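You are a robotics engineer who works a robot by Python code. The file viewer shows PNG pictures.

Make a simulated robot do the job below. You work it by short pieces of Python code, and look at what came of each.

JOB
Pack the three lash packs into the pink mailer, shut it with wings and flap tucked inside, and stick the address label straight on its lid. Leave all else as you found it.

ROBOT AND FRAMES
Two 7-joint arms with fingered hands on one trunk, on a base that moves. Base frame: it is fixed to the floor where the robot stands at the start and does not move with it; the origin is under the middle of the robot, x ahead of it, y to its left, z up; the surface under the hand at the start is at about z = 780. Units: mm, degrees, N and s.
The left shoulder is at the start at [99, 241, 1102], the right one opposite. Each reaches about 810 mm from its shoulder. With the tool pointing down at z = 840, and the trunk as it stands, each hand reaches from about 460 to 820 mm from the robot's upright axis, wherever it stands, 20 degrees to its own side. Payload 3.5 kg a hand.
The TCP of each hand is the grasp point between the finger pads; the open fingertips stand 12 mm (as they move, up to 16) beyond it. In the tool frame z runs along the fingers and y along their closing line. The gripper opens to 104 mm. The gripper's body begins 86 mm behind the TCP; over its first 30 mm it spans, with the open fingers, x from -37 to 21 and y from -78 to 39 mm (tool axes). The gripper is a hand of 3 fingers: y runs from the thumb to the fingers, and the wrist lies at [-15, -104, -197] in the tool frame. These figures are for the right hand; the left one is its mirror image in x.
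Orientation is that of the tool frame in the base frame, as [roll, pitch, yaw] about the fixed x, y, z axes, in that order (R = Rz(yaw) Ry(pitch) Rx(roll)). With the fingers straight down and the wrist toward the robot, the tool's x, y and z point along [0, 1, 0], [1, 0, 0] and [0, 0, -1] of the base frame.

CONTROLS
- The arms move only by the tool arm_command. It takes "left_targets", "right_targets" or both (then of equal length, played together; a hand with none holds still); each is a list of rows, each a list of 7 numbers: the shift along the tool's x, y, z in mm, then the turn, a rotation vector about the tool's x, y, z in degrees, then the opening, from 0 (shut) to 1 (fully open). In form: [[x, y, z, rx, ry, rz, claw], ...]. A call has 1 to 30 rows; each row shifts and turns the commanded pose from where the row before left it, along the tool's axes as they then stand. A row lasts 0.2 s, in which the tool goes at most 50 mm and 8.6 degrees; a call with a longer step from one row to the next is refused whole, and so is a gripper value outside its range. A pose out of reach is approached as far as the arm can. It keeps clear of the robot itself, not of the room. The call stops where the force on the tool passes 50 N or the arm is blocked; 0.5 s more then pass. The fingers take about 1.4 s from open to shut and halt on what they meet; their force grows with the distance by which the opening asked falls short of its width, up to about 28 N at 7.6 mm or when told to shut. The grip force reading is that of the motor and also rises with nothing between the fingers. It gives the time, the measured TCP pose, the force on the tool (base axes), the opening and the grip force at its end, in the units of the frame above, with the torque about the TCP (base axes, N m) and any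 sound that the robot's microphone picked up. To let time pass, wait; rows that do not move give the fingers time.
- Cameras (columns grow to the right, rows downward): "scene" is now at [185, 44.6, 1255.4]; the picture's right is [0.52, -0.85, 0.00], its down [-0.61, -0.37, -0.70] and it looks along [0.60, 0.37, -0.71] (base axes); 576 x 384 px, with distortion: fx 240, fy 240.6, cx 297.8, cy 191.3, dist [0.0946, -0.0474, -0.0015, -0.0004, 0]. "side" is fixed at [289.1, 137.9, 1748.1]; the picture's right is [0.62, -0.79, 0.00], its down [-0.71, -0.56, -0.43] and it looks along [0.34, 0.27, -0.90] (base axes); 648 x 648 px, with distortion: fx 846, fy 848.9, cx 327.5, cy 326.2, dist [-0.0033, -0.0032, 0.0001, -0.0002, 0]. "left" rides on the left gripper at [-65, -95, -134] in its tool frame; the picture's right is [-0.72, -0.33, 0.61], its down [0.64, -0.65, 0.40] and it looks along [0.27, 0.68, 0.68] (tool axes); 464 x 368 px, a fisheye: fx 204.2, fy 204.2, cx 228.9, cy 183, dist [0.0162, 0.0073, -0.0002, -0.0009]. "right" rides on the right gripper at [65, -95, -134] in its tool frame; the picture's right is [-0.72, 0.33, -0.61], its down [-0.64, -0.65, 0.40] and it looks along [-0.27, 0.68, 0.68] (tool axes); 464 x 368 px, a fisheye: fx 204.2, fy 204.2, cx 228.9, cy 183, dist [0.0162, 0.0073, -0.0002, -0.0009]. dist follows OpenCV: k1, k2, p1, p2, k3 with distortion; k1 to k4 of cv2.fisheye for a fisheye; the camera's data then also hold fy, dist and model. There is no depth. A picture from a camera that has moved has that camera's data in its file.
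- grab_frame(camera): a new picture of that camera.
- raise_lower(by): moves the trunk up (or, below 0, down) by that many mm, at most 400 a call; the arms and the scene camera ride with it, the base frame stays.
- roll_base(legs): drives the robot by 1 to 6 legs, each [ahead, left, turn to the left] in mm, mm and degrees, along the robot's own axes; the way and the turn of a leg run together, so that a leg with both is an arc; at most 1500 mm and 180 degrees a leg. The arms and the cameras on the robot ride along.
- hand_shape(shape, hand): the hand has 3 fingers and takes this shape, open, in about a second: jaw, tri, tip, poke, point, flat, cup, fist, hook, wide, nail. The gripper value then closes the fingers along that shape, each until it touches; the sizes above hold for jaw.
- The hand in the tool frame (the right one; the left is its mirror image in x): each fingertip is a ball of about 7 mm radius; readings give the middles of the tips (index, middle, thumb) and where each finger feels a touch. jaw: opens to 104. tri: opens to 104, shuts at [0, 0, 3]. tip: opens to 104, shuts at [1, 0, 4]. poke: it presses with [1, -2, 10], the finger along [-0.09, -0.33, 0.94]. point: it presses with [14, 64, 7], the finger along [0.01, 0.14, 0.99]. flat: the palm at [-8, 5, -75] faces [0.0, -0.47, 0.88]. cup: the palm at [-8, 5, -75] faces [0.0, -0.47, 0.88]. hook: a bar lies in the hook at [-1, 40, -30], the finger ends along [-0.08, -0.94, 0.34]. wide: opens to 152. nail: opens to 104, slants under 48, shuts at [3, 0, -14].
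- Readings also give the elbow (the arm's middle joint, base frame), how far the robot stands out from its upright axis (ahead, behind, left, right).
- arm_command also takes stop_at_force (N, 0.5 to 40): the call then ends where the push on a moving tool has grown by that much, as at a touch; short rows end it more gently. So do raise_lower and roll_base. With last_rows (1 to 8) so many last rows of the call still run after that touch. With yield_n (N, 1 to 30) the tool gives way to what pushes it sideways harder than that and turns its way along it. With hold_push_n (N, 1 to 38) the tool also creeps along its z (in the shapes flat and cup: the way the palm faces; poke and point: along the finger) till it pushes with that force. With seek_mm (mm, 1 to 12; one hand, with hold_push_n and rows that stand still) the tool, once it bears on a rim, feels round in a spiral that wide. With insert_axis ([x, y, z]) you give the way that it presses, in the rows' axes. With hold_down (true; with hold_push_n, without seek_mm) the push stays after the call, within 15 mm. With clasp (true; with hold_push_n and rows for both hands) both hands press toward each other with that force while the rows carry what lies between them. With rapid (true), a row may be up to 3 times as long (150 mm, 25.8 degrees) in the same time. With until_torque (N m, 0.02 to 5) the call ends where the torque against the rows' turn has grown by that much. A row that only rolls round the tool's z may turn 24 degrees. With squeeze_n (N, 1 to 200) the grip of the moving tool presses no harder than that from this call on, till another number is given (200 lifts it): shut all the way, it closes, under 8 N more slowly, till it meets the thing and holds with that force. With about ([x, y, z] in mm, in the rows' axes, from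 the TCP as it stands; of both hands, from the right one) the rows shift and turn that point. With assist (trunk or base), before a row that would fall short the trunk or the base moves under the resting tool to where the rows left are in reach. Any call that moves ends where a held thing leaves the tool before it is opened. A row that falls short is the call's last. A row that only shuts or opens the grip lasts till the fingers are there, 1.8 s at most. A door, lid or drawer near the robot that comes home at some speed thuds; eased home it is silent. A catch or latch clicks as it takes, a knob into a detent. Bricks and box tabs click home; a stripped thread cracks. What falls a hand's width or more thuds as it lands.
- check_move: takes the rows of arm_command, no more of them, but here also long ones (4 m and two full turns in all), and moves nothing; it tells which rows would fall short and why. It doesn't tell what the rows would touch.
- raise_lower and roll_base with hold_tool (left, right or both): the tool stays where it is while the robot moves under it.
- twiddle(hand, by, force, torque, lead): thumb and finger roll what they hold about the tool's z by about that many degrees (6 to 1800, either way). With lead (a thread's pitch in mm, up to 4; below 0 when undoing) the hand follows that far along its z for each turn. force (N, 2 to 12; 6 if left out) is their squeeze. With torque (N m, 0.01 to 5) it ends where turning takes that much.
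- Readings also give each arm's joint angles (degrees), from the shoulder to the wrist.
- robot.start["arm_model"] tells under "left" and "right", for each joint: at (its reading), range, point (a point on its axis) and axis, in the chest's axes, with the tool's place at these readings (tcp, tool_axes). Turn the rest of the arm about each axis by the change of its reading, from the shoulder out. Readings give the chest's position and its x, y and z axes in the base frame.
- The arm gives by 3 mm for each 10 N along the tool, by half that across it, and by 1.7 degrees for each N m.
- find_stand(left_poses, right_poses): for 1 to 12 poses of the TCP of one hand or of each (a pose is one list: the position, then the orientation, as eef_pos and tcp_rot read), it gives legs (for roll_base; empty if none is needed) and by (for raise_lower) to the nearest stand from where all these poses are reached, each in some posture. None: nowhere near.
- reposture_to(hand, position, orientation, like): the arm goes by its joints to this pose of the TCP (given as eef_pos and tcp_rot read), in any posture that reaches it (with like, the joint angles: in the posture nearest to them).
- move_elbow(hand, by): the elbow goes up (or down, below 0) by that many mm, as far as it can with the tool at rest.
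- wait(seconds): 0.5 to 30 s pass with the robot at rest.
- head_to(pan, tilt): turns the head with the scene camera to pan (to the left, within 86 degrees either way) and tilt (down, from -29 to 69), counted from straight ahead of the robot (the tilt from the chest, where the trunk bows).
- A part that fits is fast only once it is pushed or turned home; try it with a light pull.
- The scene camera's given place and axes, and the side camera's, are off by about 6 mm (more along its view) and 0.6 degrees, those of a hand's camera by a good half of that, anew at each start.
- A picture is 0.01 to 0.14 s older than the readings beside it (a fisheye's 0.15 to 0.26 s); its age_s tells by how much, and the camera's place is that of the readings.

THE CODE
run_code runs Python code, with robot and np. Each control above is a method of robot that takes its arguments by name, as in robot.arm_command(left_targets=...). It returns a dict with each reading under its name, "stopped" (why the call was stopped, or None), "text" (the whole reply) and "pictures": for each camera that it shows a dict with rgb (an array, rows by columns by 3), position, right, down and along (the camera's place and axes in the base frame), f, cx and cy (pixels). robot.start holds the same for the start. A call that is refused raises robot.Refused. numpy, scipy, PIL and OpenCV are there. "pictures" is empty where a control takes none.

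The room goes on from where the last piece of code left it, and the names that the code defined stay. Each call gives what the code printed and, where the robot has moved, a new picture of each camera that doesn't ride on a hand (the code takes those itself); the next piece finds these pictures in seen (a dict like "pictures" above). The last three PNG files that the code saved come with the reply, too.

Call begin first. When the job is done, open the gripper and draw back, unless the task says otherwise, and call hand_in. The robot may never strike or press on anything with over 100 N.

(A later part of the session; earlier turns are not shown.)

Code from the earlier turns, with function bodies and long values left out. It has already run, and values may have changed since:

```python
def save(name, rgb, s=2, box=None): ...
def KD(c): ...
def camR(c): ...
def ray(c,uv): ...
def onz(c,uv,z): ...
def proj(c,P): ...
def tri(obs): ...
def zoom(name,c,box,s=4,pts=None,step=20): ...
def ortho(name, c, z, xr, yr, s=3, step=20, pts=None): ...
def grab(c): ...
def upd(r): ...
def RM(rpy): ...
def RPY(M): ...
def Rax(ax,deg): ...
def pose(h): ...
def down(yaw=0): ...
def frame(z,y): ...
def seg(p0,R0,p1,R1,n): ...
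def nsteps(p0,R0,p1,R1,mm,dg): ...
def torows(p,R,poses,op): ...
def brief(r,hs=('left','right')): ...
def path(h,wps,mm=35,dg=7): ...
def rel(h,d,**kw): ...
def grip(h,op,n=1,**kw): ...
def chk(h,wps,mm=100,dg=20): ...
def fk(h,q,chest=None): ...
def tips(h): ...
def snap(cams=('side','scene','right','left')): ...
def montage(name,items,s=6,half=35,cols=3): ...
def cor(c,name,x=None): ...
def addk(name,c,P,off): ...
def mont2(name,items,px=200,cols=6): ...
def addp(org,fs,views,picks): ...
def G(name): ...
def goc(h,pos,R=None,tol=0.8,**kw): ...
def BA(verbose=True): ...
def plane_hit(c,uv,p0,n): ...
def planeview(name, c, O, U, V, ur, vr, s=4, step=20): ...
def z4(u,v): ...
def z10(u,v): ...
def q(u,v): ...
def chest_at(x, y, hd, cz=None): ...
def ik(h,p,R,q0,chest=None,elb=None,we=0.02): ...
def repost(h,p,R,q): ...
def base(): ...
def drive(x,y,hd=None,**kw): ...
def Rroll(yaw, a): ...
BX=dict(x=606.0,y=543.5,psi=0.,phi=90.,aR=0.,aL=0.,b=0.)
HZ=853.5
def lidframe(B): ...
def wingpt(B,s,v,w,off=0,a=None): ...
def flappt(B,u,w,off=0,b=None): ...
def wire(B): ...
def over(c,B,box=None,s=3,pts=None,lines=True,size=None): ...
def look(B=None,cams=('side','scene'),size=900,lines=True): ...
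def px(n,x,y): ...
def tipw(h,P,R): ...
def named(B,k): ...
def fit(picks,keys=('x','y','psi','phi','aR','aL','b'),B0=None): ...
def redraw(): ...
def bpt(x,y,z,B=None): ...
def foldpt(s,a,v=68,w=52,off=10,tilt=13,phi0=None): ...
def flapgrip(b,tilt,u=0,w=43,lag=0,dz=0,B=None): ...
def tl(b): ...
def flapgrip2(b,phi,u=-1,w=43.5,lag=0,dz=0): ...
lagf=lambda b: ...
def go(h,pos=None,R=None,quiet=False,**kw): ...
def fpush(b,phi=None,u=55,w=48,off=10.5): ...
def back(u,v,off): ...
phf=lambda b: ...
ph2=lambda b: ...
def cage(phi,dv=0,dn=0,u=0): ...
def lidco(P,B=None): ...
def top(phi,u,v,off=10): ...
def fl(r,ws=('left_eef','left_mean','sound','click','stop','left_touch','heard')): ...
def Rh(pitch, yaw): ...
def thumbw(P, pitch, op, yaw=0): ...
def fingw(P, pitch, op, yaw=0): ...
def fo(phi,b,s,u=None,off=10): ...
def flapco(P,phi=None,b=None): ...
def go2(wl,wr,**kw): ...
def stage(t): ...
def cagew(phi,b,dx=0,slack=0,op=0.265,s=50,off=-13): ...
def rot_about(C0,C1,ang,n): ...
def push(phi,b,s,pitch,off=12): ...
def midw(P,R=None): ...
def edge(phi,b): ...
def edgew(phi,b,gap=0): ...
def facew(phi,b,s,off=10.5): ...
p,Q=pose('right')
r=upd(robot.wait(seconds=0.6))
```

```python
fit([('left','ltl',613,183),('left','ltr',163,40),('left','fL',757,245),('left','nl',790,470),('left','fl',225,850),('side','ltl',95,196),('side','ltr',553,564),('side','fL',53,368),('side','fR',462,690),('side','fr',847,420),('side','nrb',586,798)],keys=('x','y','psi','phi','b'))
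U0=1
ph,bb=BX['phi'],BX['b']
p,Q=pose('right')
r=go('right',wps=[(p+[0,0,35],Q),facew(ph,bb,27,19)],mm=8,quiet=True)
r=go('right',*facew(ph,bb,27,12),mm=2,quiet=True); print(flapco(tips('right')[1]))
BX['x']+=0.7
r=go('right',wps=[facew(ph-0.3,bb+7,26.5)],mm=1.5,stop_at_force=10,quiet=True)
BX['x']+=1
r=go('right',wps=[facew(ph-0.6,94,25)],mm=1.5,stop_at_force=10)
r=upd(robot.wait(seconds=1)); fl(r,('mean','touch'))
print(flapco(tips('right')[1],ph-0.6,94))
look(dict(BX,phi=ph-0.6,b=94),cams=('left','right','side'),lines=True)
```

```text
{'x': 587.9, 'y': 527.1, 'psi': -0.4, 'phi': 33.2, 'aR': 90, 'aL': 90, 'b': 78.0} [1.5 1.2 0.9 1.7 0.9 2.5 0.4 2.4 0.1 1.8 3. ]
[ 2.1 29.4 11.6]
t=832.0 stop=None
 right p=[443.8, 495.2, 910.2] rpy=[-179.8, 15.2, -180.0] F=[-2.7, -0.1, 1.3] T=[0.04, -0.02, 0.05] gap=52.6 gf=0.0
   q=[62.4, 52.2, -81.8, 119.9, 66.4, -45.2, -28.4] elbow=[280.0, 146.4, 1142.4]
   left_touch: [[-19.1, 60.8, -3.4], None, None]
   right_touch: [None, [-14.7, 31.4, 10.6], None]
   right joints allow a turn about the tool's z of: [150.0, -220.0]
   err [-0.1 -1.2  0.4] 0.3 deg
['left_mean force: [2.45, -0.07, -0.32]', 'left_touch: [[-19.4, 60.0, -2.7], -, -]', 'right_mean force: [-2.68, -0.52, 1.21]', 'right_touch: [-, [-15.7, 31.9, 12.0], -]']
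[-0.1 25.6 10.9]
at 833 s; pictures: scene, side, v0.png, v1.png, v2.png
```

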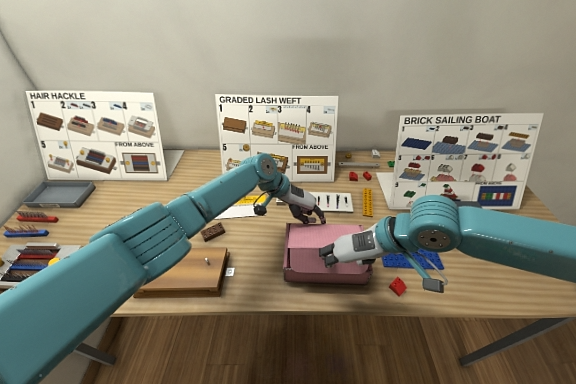

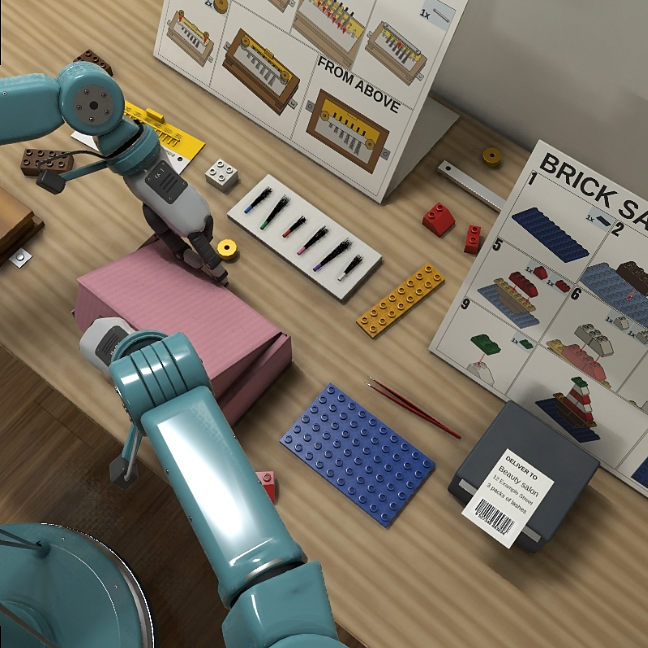

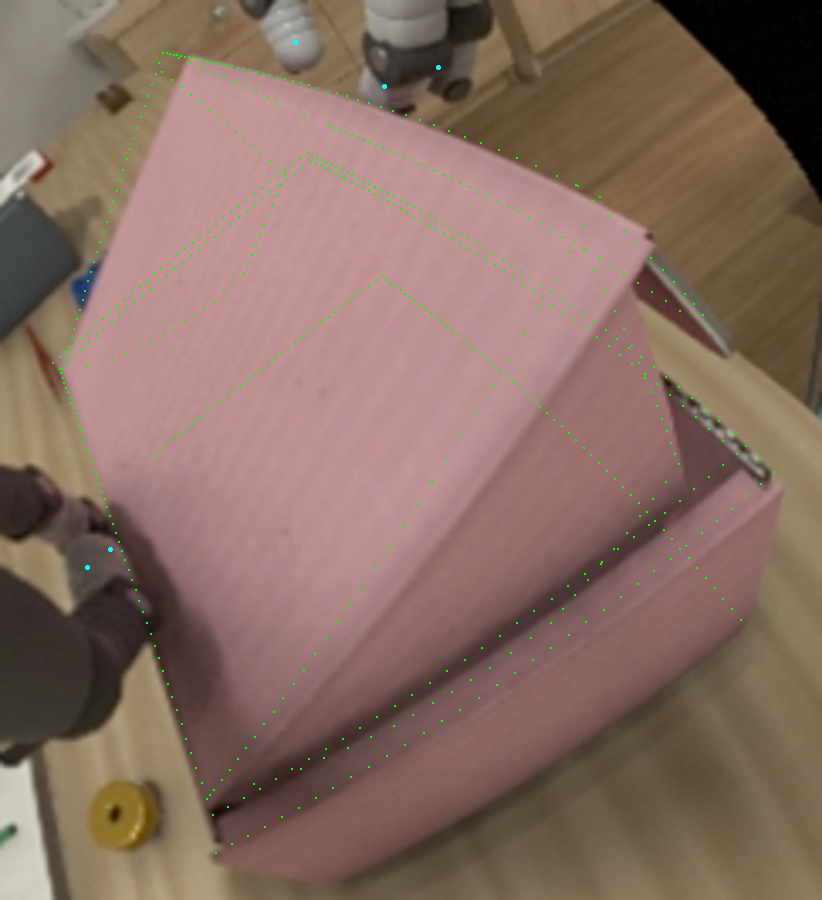

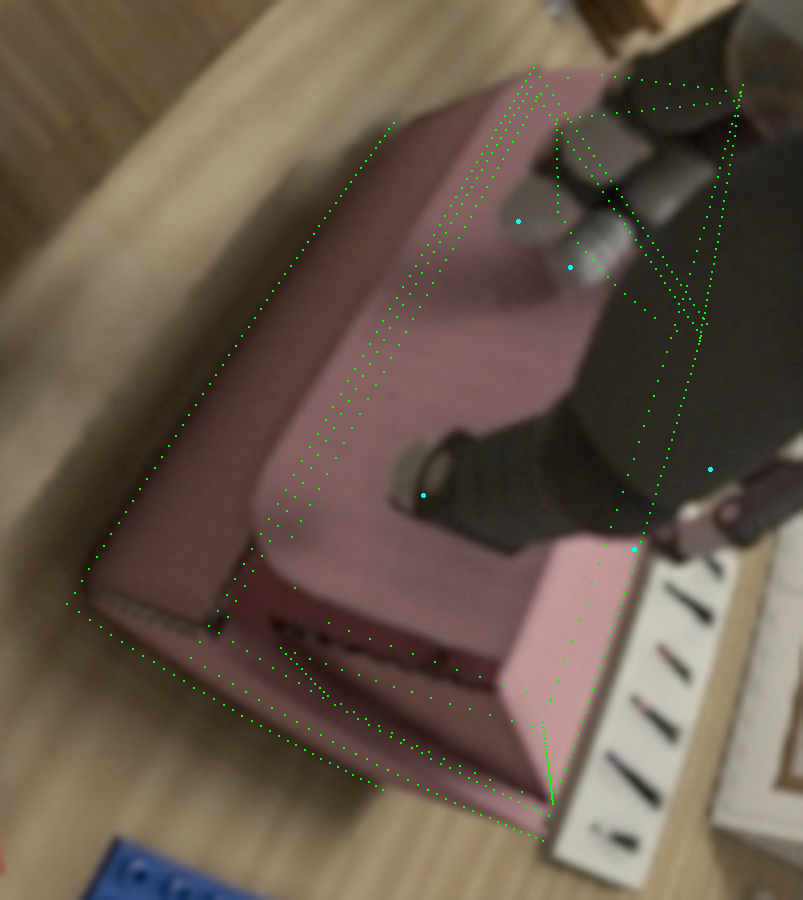

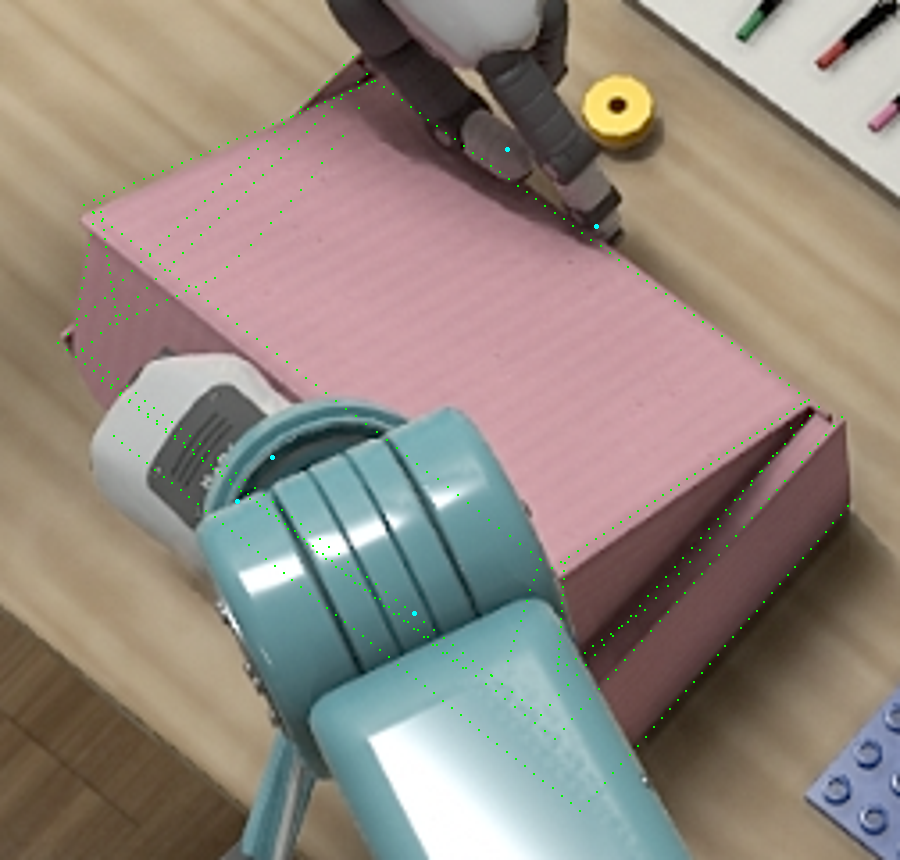

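```python
fit([('left','ltl',650,243),('left','ltr',190,60),('left','fL',728,356),('left','nl',782,485),('left','fl',215,855),('left','nlb',740,628),('side','ltl',84,221),('side','fr',845,422),('side','nl',62,335),('right','ltr',503,680),('right','fR',268,553),('right','nrb',80,590)],keys=('x','y','psi','phi','b'))
u_,s_,o_=flapco(tips('right')[1]); print(u_,s_,o_)
ph,bb=BX['phi'],BX['b']
BX['x']+=0.4
r=go('right',wps=[facew(ph+1,bb+5,s_-0.5,o_),facew(ph+2.5,bb+10,s_-1,o_),facew(31.5,104,s_-1.5,o_)],mm=1.5,stop_at_force=12)
r=upd(robot.wait(seconds=1)); fl(r,('mean','touch'))
print(flapco(tips('right')[1],31.5,104))
look(dict(BX,phi=31.5,b=104),cams=('left','right','side'),lines=True)
```

```text
{'x': 589.8, 'y': 528.6, 'psi': -1.1, 'phi': 28.7, 'aR': 90, 'aL': 90, 'b': 90.8} [1.8 0.5 0.1 0.9 2.  1.6 2.3 2.8 2.1 2.7 1.7 2.5]
-3.204953006100448 16.403045004550947 10.92662951180131
t=835.0 stop=None
 right p=[448.4, 502.0, 911.7] rpy=[-179.8, 15.2, -179.9] F=[-4.0, 0.3, 1.2] T=[0.06, -0.01, 0.12] gap=52.6 gf=0.0
   q=[63.0, 51.1, -81.5, 119.0, 67.3, -45.7, -28.7] elbow=[282.8, 149.6, 1142.0]
   left_touch: [[-18.8, 60.8, -3.2], None, None]
   right_touch: [None, [-15.2, 34.1, 11.9], None]
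   right joints allow a turn about the tool's z of: [150.0, -220.0]
   err [-1.   2.5 -1.9] 0.3 deg
['left_mean force: [3.66, 0.27, 0.12]', 'left_touch: [[-19.7, 60.4, -2.8], -, -]', 'right_mean force: [-3.98, -0.49, 1.49]', 'right_touch: [-, [-15.1, 32.8, 11.6], -]']
[ 4.5 16.8 10.9]
at 836 s; pictures: scene, side, v0.png, v1.png, v2.png
```

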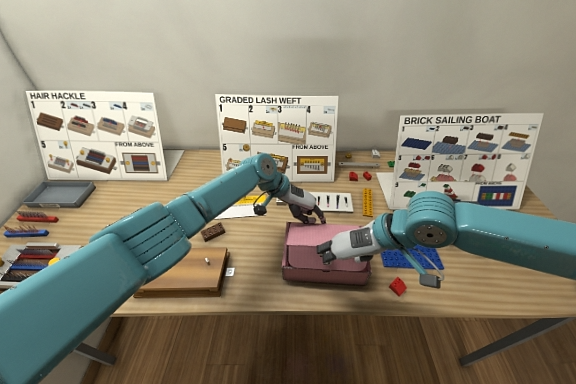

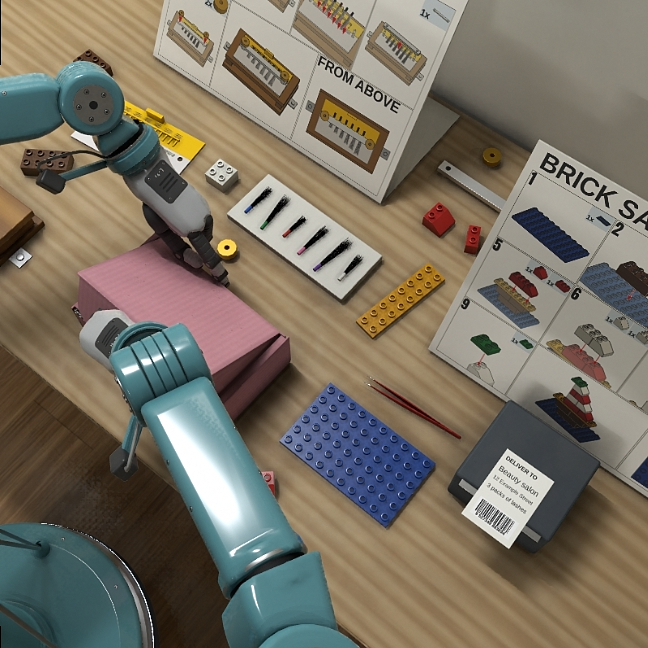

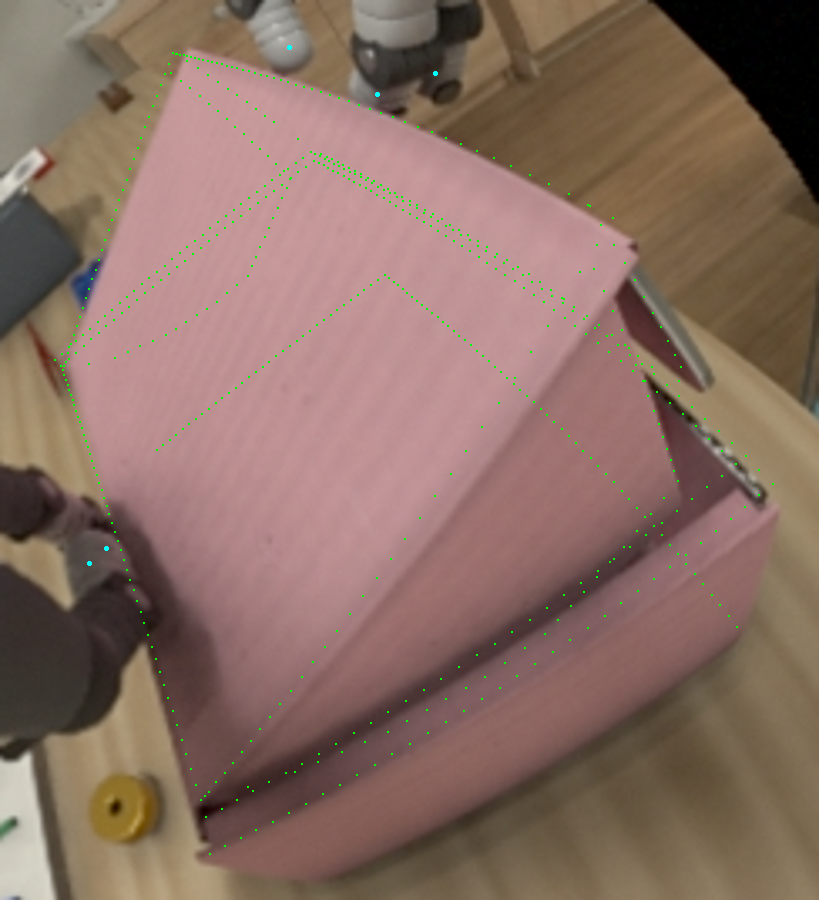

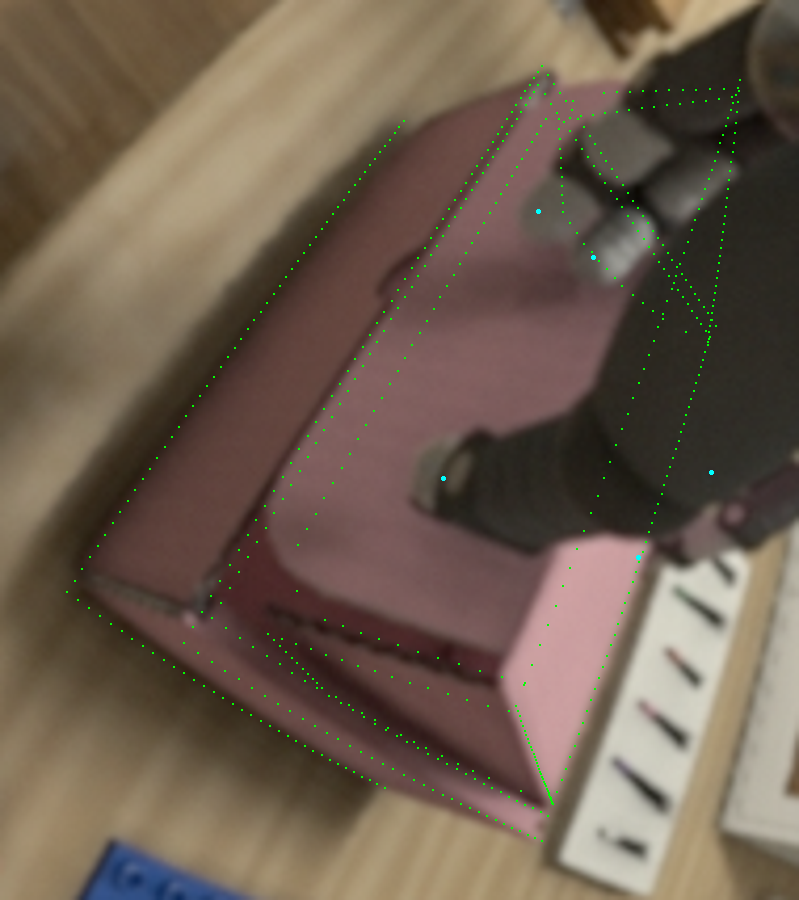

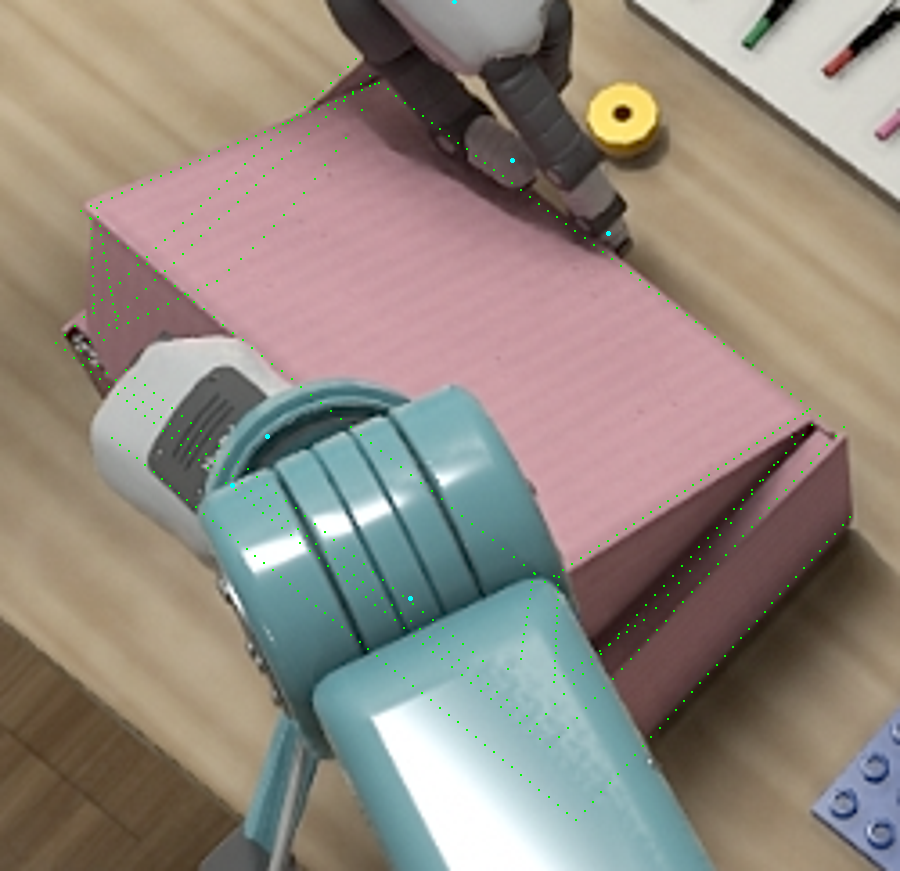

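```python
fit([('left','ltl',635,252),('left','ltr',190,52),('left','fL',703,389),('left','nl',777,510),('left','fl',200,855),('left','nlb',738,638),('side','ltl',86,209),('side','fr',847,436),('side','nl',63,328),('right','ltr',505,676),('right','fR',277,557),('right','nrb',82,578),('right','nr',190,620)],keys=('x','y','psi','phi','b'))
u_,s_,o_=flapco(tips('right')[1]); print(u_,s_,o_,tips('right')[1],tips('left')[0])
ph,bb=BX['phi'],BX['b']
def facey(phi,b,s,off,y=530.5):
    P=fo(phi,b,s,u=u_,off=off); P[1]=y; return midw(P)
BX['x']+=0.5
r=go('right',wps=[facey(ph+1,bb+5,s_-0.5,o_,533),facey(31,106,s_-1,o_)],mm=1.5,stop_at_force=12)
r=upd(robot.wait(seconds=1)); fl(r,('mean','touch'))
print(flapco(tips('right')[1],31,106))
look(dict(BX,phi=31,b=106),cams=('left','right','side'),lines=True)
```

```text
{'x': 590.9, 'y': 529.2, 'psi': -2.5, 'phi': 29.9, 'aR': 90, 'aL': 90, 'b': 98.0} [1.8 0.9 0.2 1.2 2.1 1.8 2.1 2.9 2.2 1.8 0.2 3.  1.3]
0.7256006985004028 14.199517199374641 9.66710241927548 [460.6 535.6 910.7] [599.2 529.1 845.5]
t=837.6 stop=None
 right p=[452.9, 498.1, 915.6] rpy=[180.0, 14.4, -179.9] F=[-5.1, 1.1, 2.5] T=[0.09, -0.01, 0.14] gap=52.9 gf=0.0
   q=[63.5, 51.3, -81.2, 118.2, 69.6, -45.8, -30.2] elbow=[284.4, 150.0, 1146.4]
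   left_touch: [[-18.2, 61.3, -3.2], None, None]
   right_touch: [None, [-14.5, 33.3, 12.3], None]
   right joints allow a turn about the tool's z of: [150.0, -220.0]
   err [0.6 0.2 2.3] 0.6 deg
['left_mean force: [4.16, -0.09, -0.04]', 'left_touch: [[-19.6, 60.8, -2.7], -, -]', 'right_mean force: [-4.81, 0.8, 1.83]', 'right_touch: [-, [-15.7, 32.1, 12.0], -]']
[-3.1 10.9  8.7]
at 839 s; pictures: scene, side, v0.png, v1.png, v2.png
```

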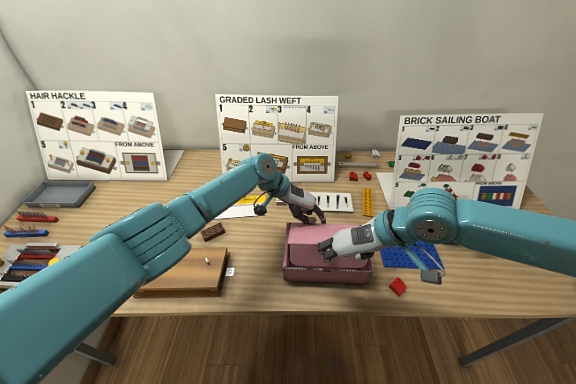

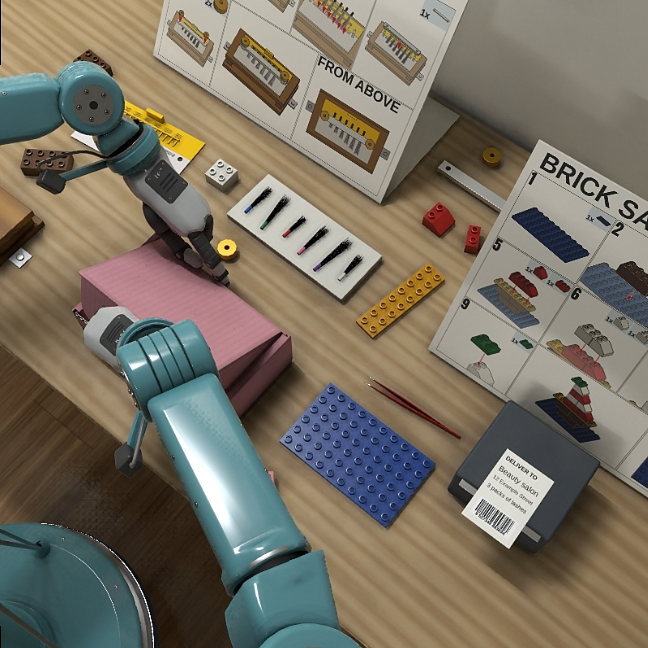

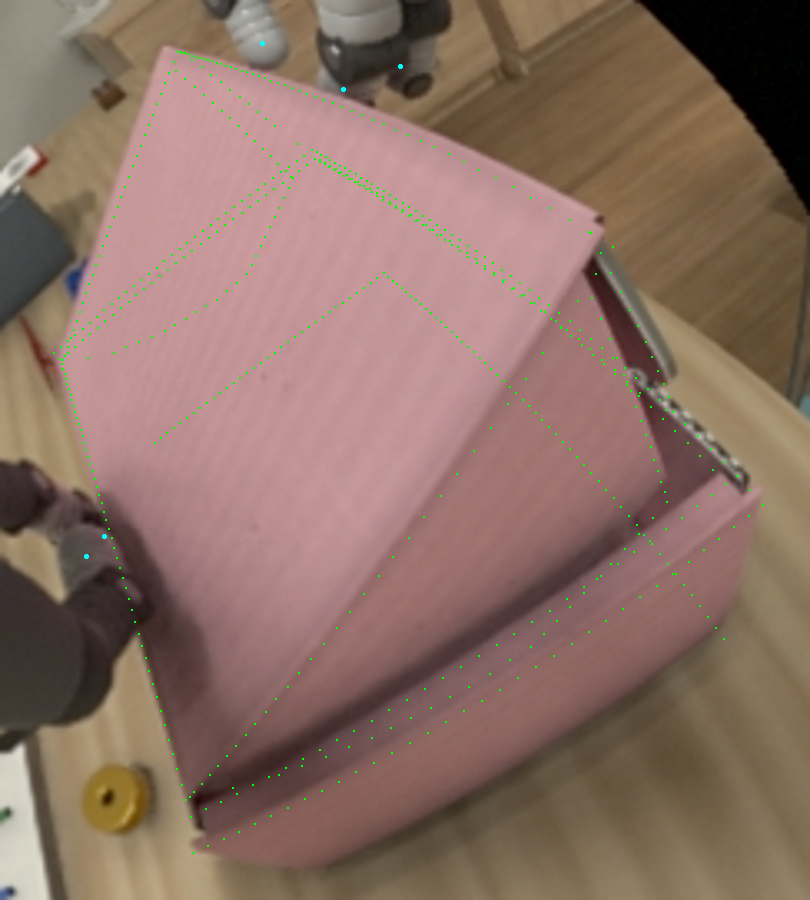

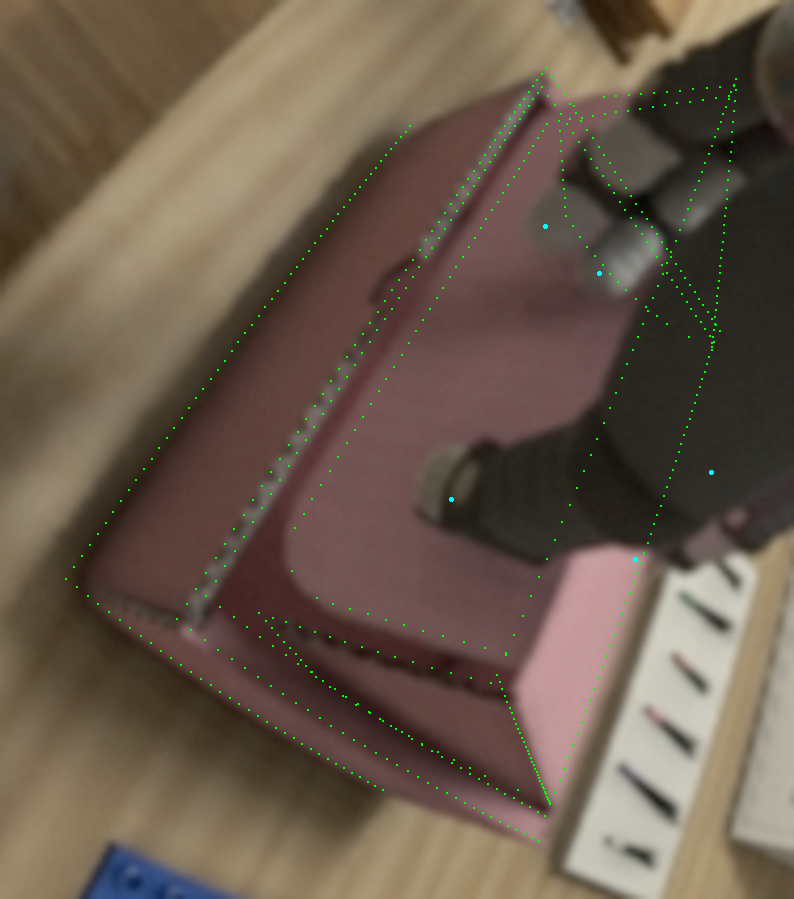

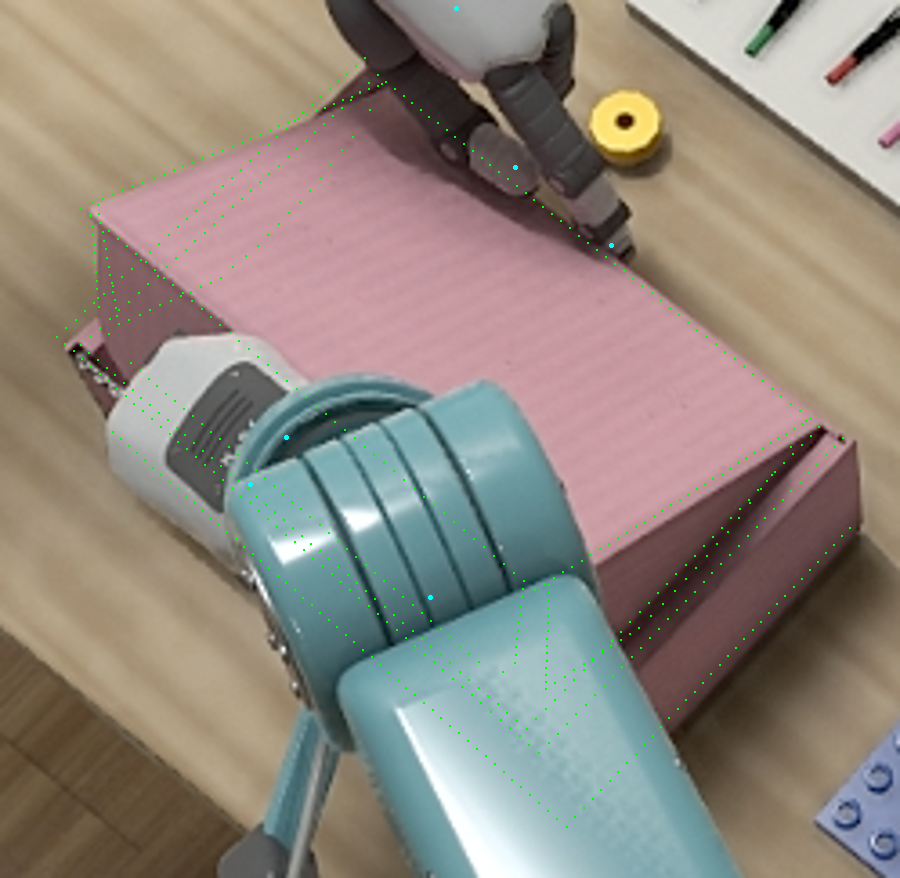

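```python
fit([('left','ltl',602,226),('left','ltr',166,50),('left','fL',668,380),('left','nl',760,495),('left','fl',195,845),('left','nlb',722,628),('side','ltl',92,213),('side','fr',857,443),('side','nl',66,347),('right','ltr',516,690),('right','fR',297,580),('right','nrb',80,585),('right','nr',188,630)],keys=('x','y','psi','phi','b'))
u_,s_,o_=flapco(tips('right')[1]); print(u_,s_,o_,tips('right')[1],tips('left')[0])
r=rel('right',[2.6,0,-2.2],mm=1,stop_at_force=12)
r=upd(robot.wait(seconds=1)); fl(r,('mean','touch'))
print(flapco(tips('right')[1],30.5,109))
look(dict(BX,phi=30.5,b=109,x=BX['x']+0.5),cams=('left','right'),lines=True)
```

```text
{'x': 591.9, 'y': 528.7, 'psi': -1.7, 'phi': 32.1, 'aR': 90, 'aL': 90, 'b': 103.0} [1.7 0.6 0.8 0.7 1.5 0.7 2.4 3.5 2.1 1.5 1.  3.3 2.5]
-0.8579139742848056 14.185598864009673 8.999655068752531 [465.3 531.6 914.2] [598.  527.9 845.7]
t=839.8 stop=None
 right p=[453.8, 497.7, 914.2] rpy=[180.0, 14.4, -179.9] F=[-5.4, 0.8, 2.3] T=[0.12, -0.01, 0.18] gap=51.9 gf=0.0
   q=[63.6, 51.1, -81.1, 117.5, 70.1, -45.7, -30.9] elbow=[284.8, 153.2, 1145.7]
   left_touch: [[-19.2, 61.9, -2.7], None, None]
   right_touch: [None, [-15.3, 31.5, 12.2], None]
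   right joints allow a turn about the tool's z of: [150.0, -220.0]
   err [-2.1 -0.6  0.6] 0.1 deg
['left_mean force: [5.11, -0.42, 0.13]', 'left_touch: [[-19.4, 60.5, -3.6], -, -]', 'right_mean force: [-5.65, 0.11, 2.35]', 'right_touch: [-, [-15.8, 32.3, 12.1], -]']
[-1.6 10.7  8.7]
at 841 s; pictures: scene, side, v0.png, v1.png
```

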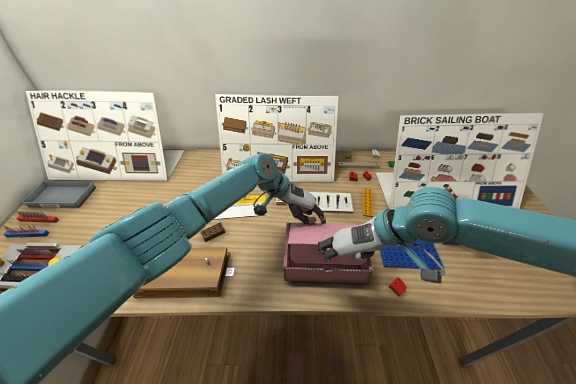

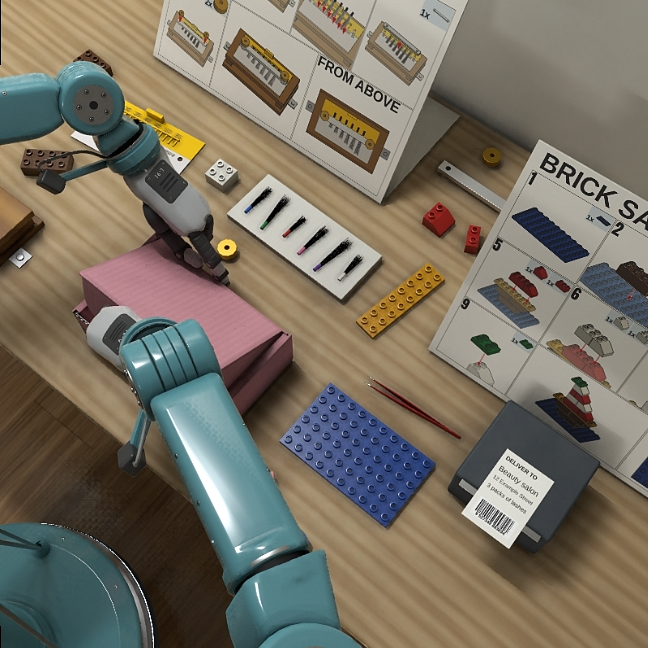

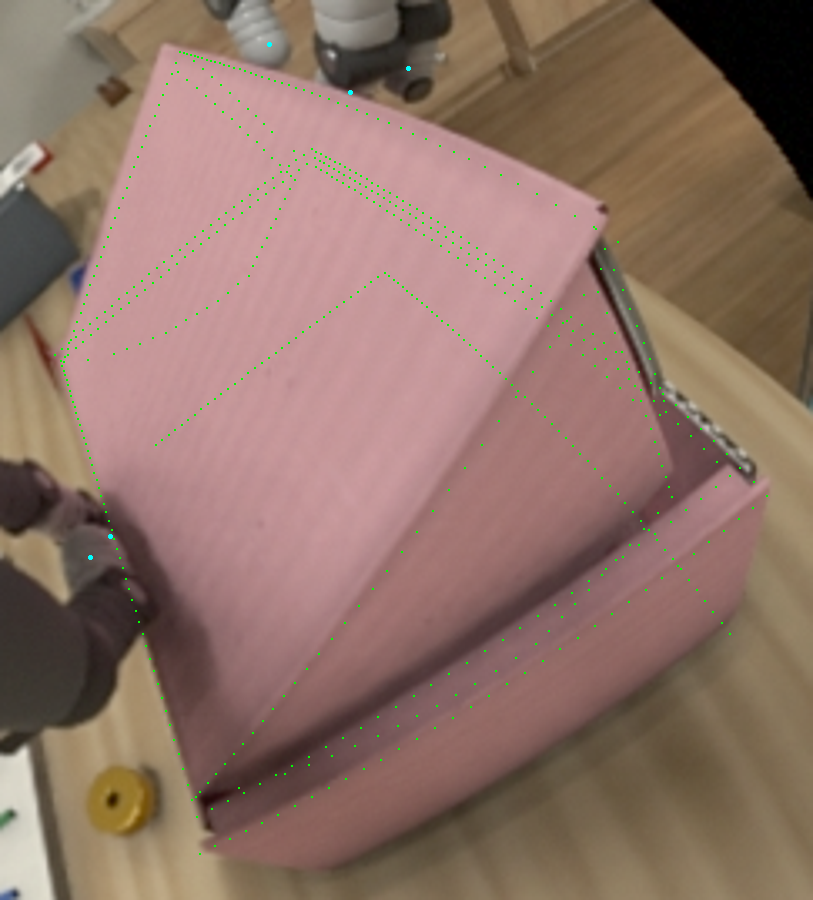

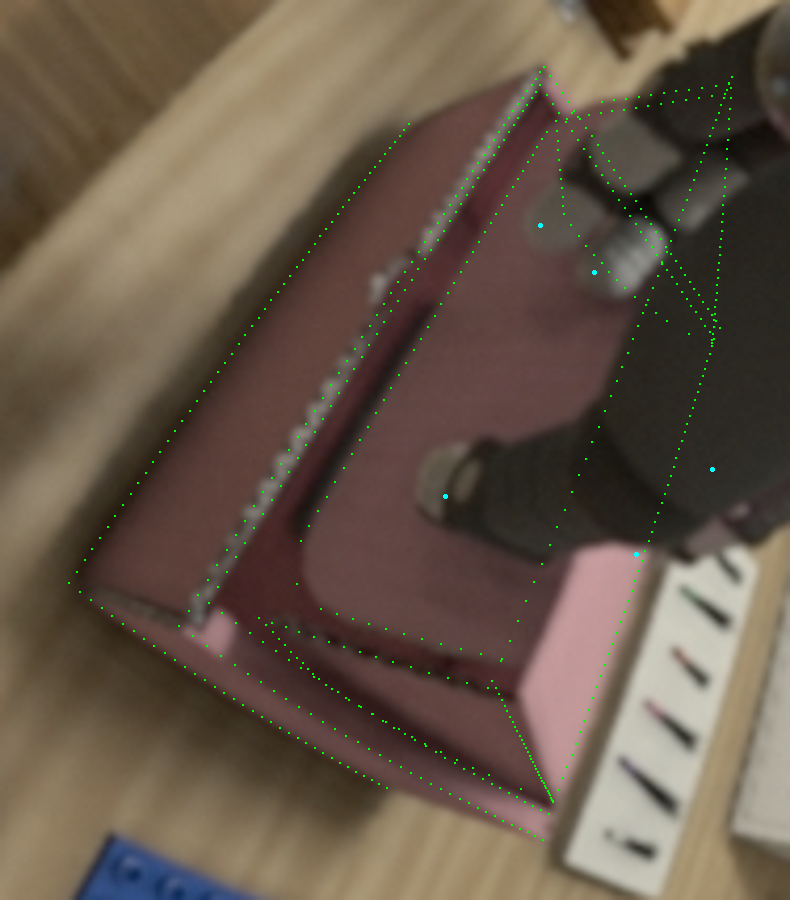

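```python
BX.update(x=592.3,psi=-1.2,phi=32.5,b=108.5)
H=np.array([BX['x'],BX['y'],HZ]); ps=BX['psi']; BX['psi']=0
w=rot_about(H,H,-12,16); BX['psi']=ps
print(w[-1][0]+w[-1][1]@np.array([-11,32.6,4]))
r=go('right',wps=w,mm=5,dg=2,stop_at_force=4)
r=upd(robot.wait(seconds=1)); fl(r,('mean','touch'))
look(dict(BX,phi=20.5),cams=('left','right'),lines=True)
```

```text
[455.9 530.1 885.5]
t=844.5 stop=None
 right p=[445.3, 499.2, 882.8] rpy=[179.6, 26.4, 179.8] F=[-5.3, 0.4, 1.4] T=[0.04, -0.01, 0.22] gap=52.3 gf=0.0
   q=[52.9, 53.1, -81.0, 122.6, 43.4, -38.7, -22.5] elbow=[258.2, 142.7, 1119.3]
   left_touch: [[-19.0, 61.8, -3.4], None, None]
   right_touch: [None, [-15.0, 32.6, 12.3], None]
   right joints allow a turn about the tool's z of: [130.0, -230.0]
   err [ 1.   1.7 -1.4] 0.4 deg
['left_mean force: [4.82, 0.27, 0.26]', 'left_touch: [[-17.5, 60.8, -3.5], -, -]', 'right_mean force: [-5.18, 0.32, 1.51]', 'right_touch: [-, [-15.3, 32.2, 12.3], -]']
at 846 s; pictures: scene, side, v0.png, v1.png
```

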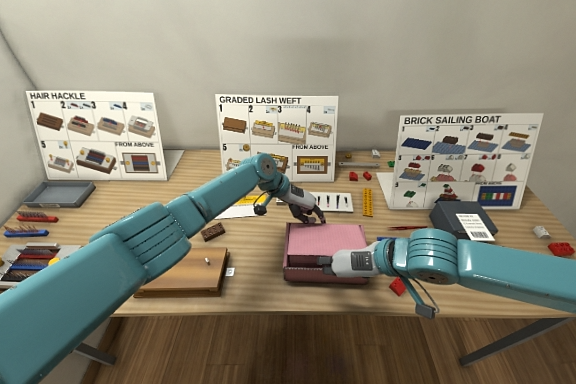

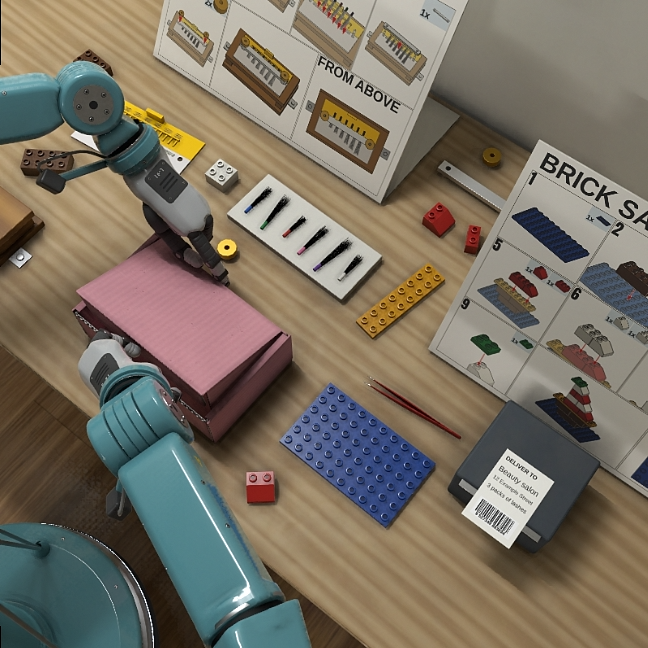

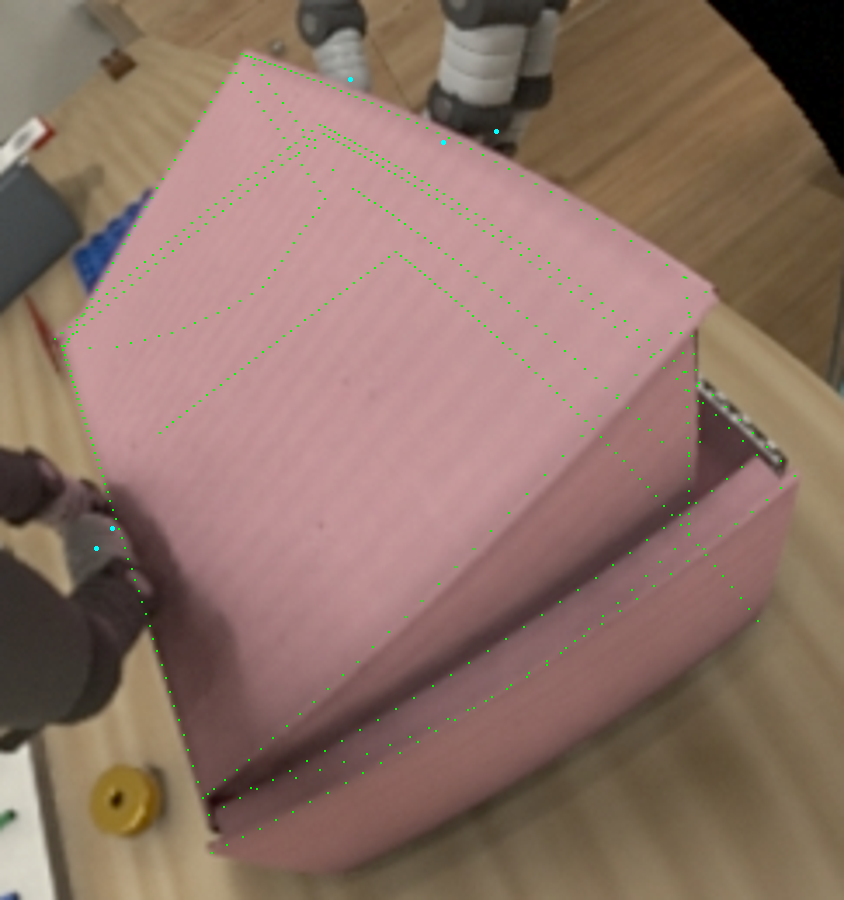

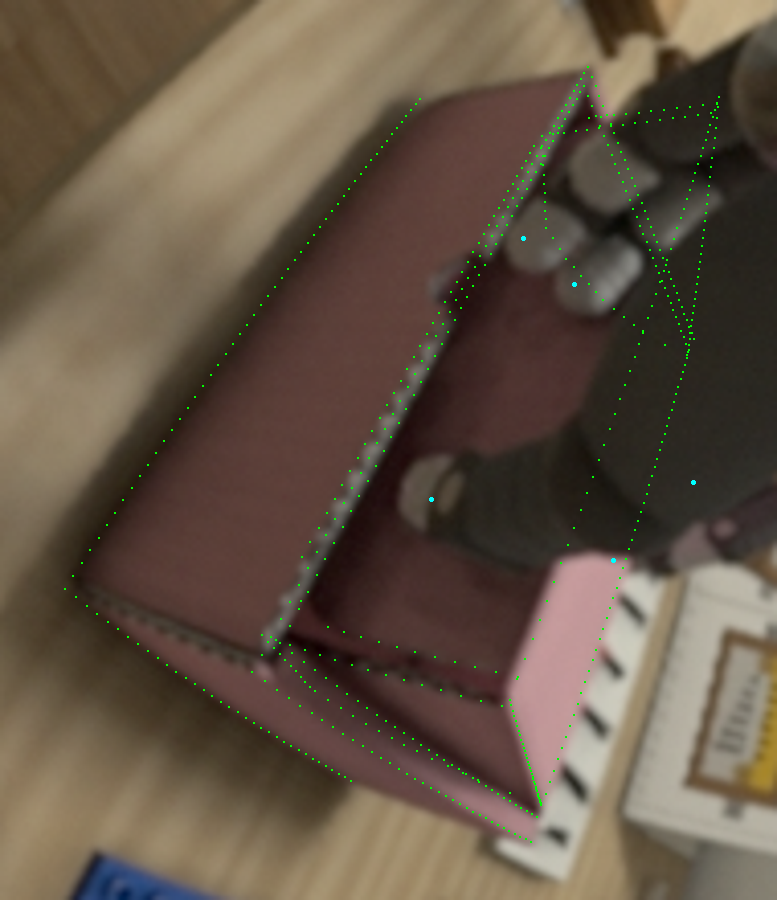

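```python
ps=BX['psi']; BX['psi']=0; w=rot_about(H,H,-3,4); BX['psi']=ps
r=go('right',wps=w,mm=5,dg=2,stop_at_force=4,quiet=True)
p,Q=pose('right')
r=go('right',wps=[(p+[-8,0,0],Q),(p+[-22,0,0],Q)],mm=2.5,quiet=True)
BX['x']=589.5
Rp=down(90)
def tipsw(P): return np.array(P,float)+[0,0,3.5],Rp
r=go('right',wps=[(p+[-25,0,50],Q),tipsw(top(18,0,108,40))],op=0.02,mm=10,quiet=True)
look(dict(BX,phi=18,b=98),cams=('left','right'),lines=True)
```

```text
at 853 s; pictures: scene, side, v0.png, v1.png
```

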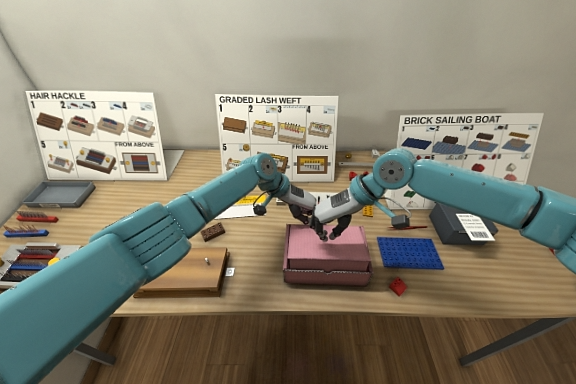

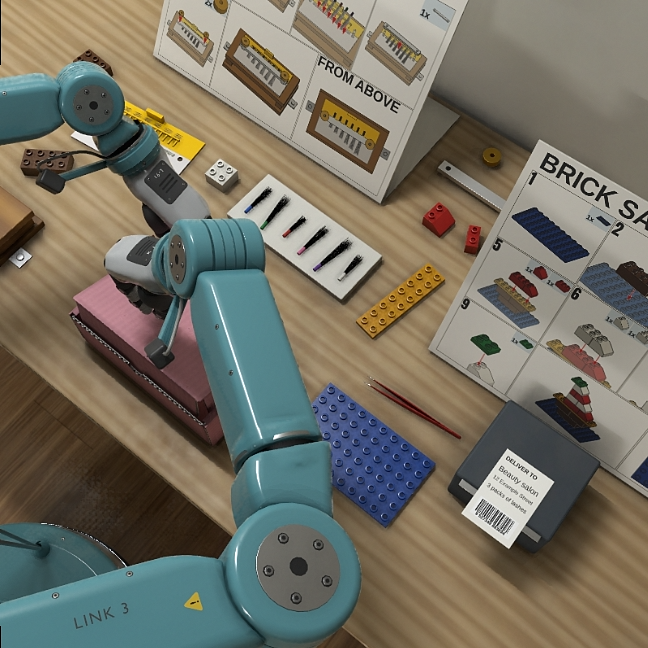

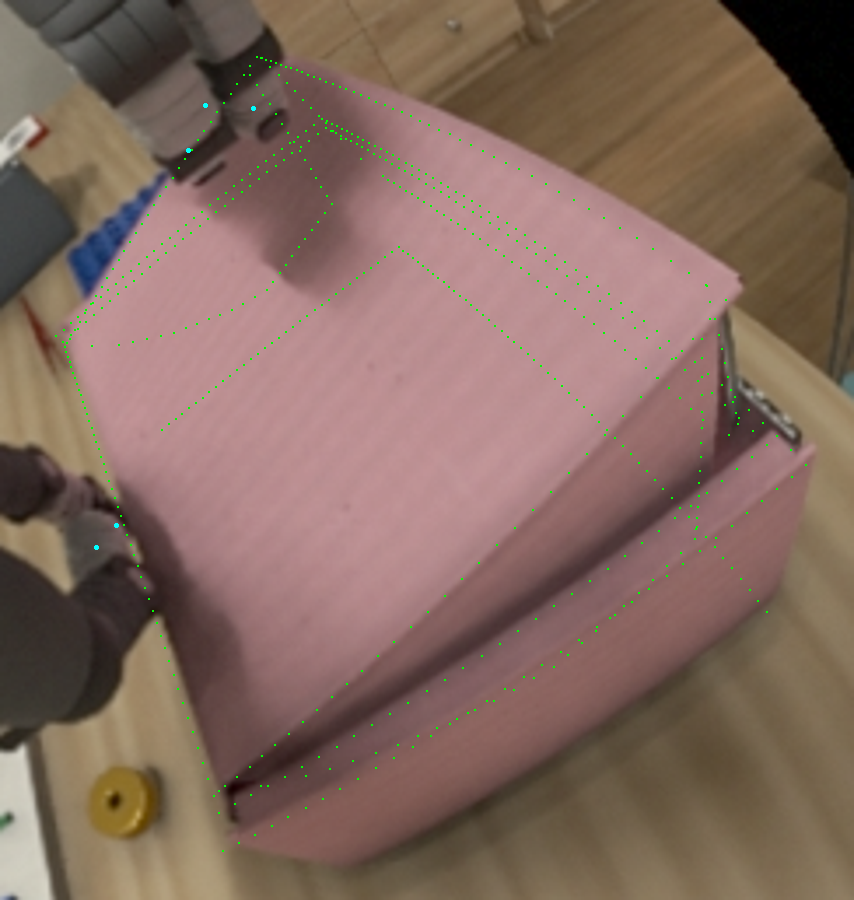

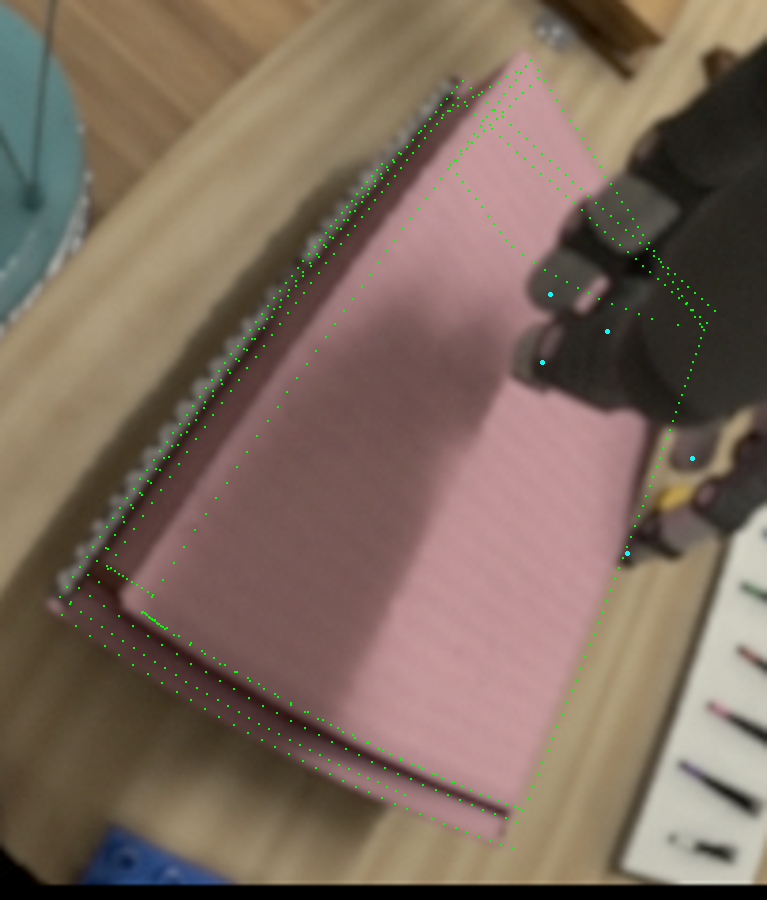

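```python
BX.update(x=586.5,psi=-0.7)
r=go('right',*tipsw(top(18,0,108,17)),mm=5,quiet=True)
for ph in (12,6,1,-1.5):
    r=go('right',*tipsw(top(ph,0,108,12)),mm=2,stop_at_force=8,quiet=True)
    r=upd(robot.wait(seconds=0.8)); print(ph); fl(r,('right_mean','right_touch','right_eef','ound','click'))
cA=G('left'); over(cA,dict(BX,phi=0),size=800,lines=False)[0].save('a.png')
r=rel('right',[0,0,30],mm=3,quiet=True)
r=upd(robot.wait(seconds=2))
look(dict(BX,phi=0,b=90),cams=('left','right'),lines=False)
```

```text
12
['right_eef_pos: [485.0, 531.2, 889.1]', 'right_mean force: [-0.26, -0.08, 0.29]', 'right_touch: [[11.3, 8.6, 11.9], -, -]']
6
['right_eef_pos: [480.7, 527.4, 881.5]', 'right_mean force: [-0.19, -0.13, 0.73]', 'right_touch: [[9.2, 9.3, 11.0], -, -]']
1
['right_eef_pos: [477.0, 531.3, 869.5]', 'right_mean force: [-0.05, 0.03, 0.98]', 'right_touch: [[8.6, 9.0, 12.4], -, -]']
-1.5
['right_eef_pos: [481.1, 530.1, 865.7]', 'right_mean force: [0.0, 0.09, 0.2]']
at 868 s; pictures: scene, side, a.png, v0.png, v1.png
```

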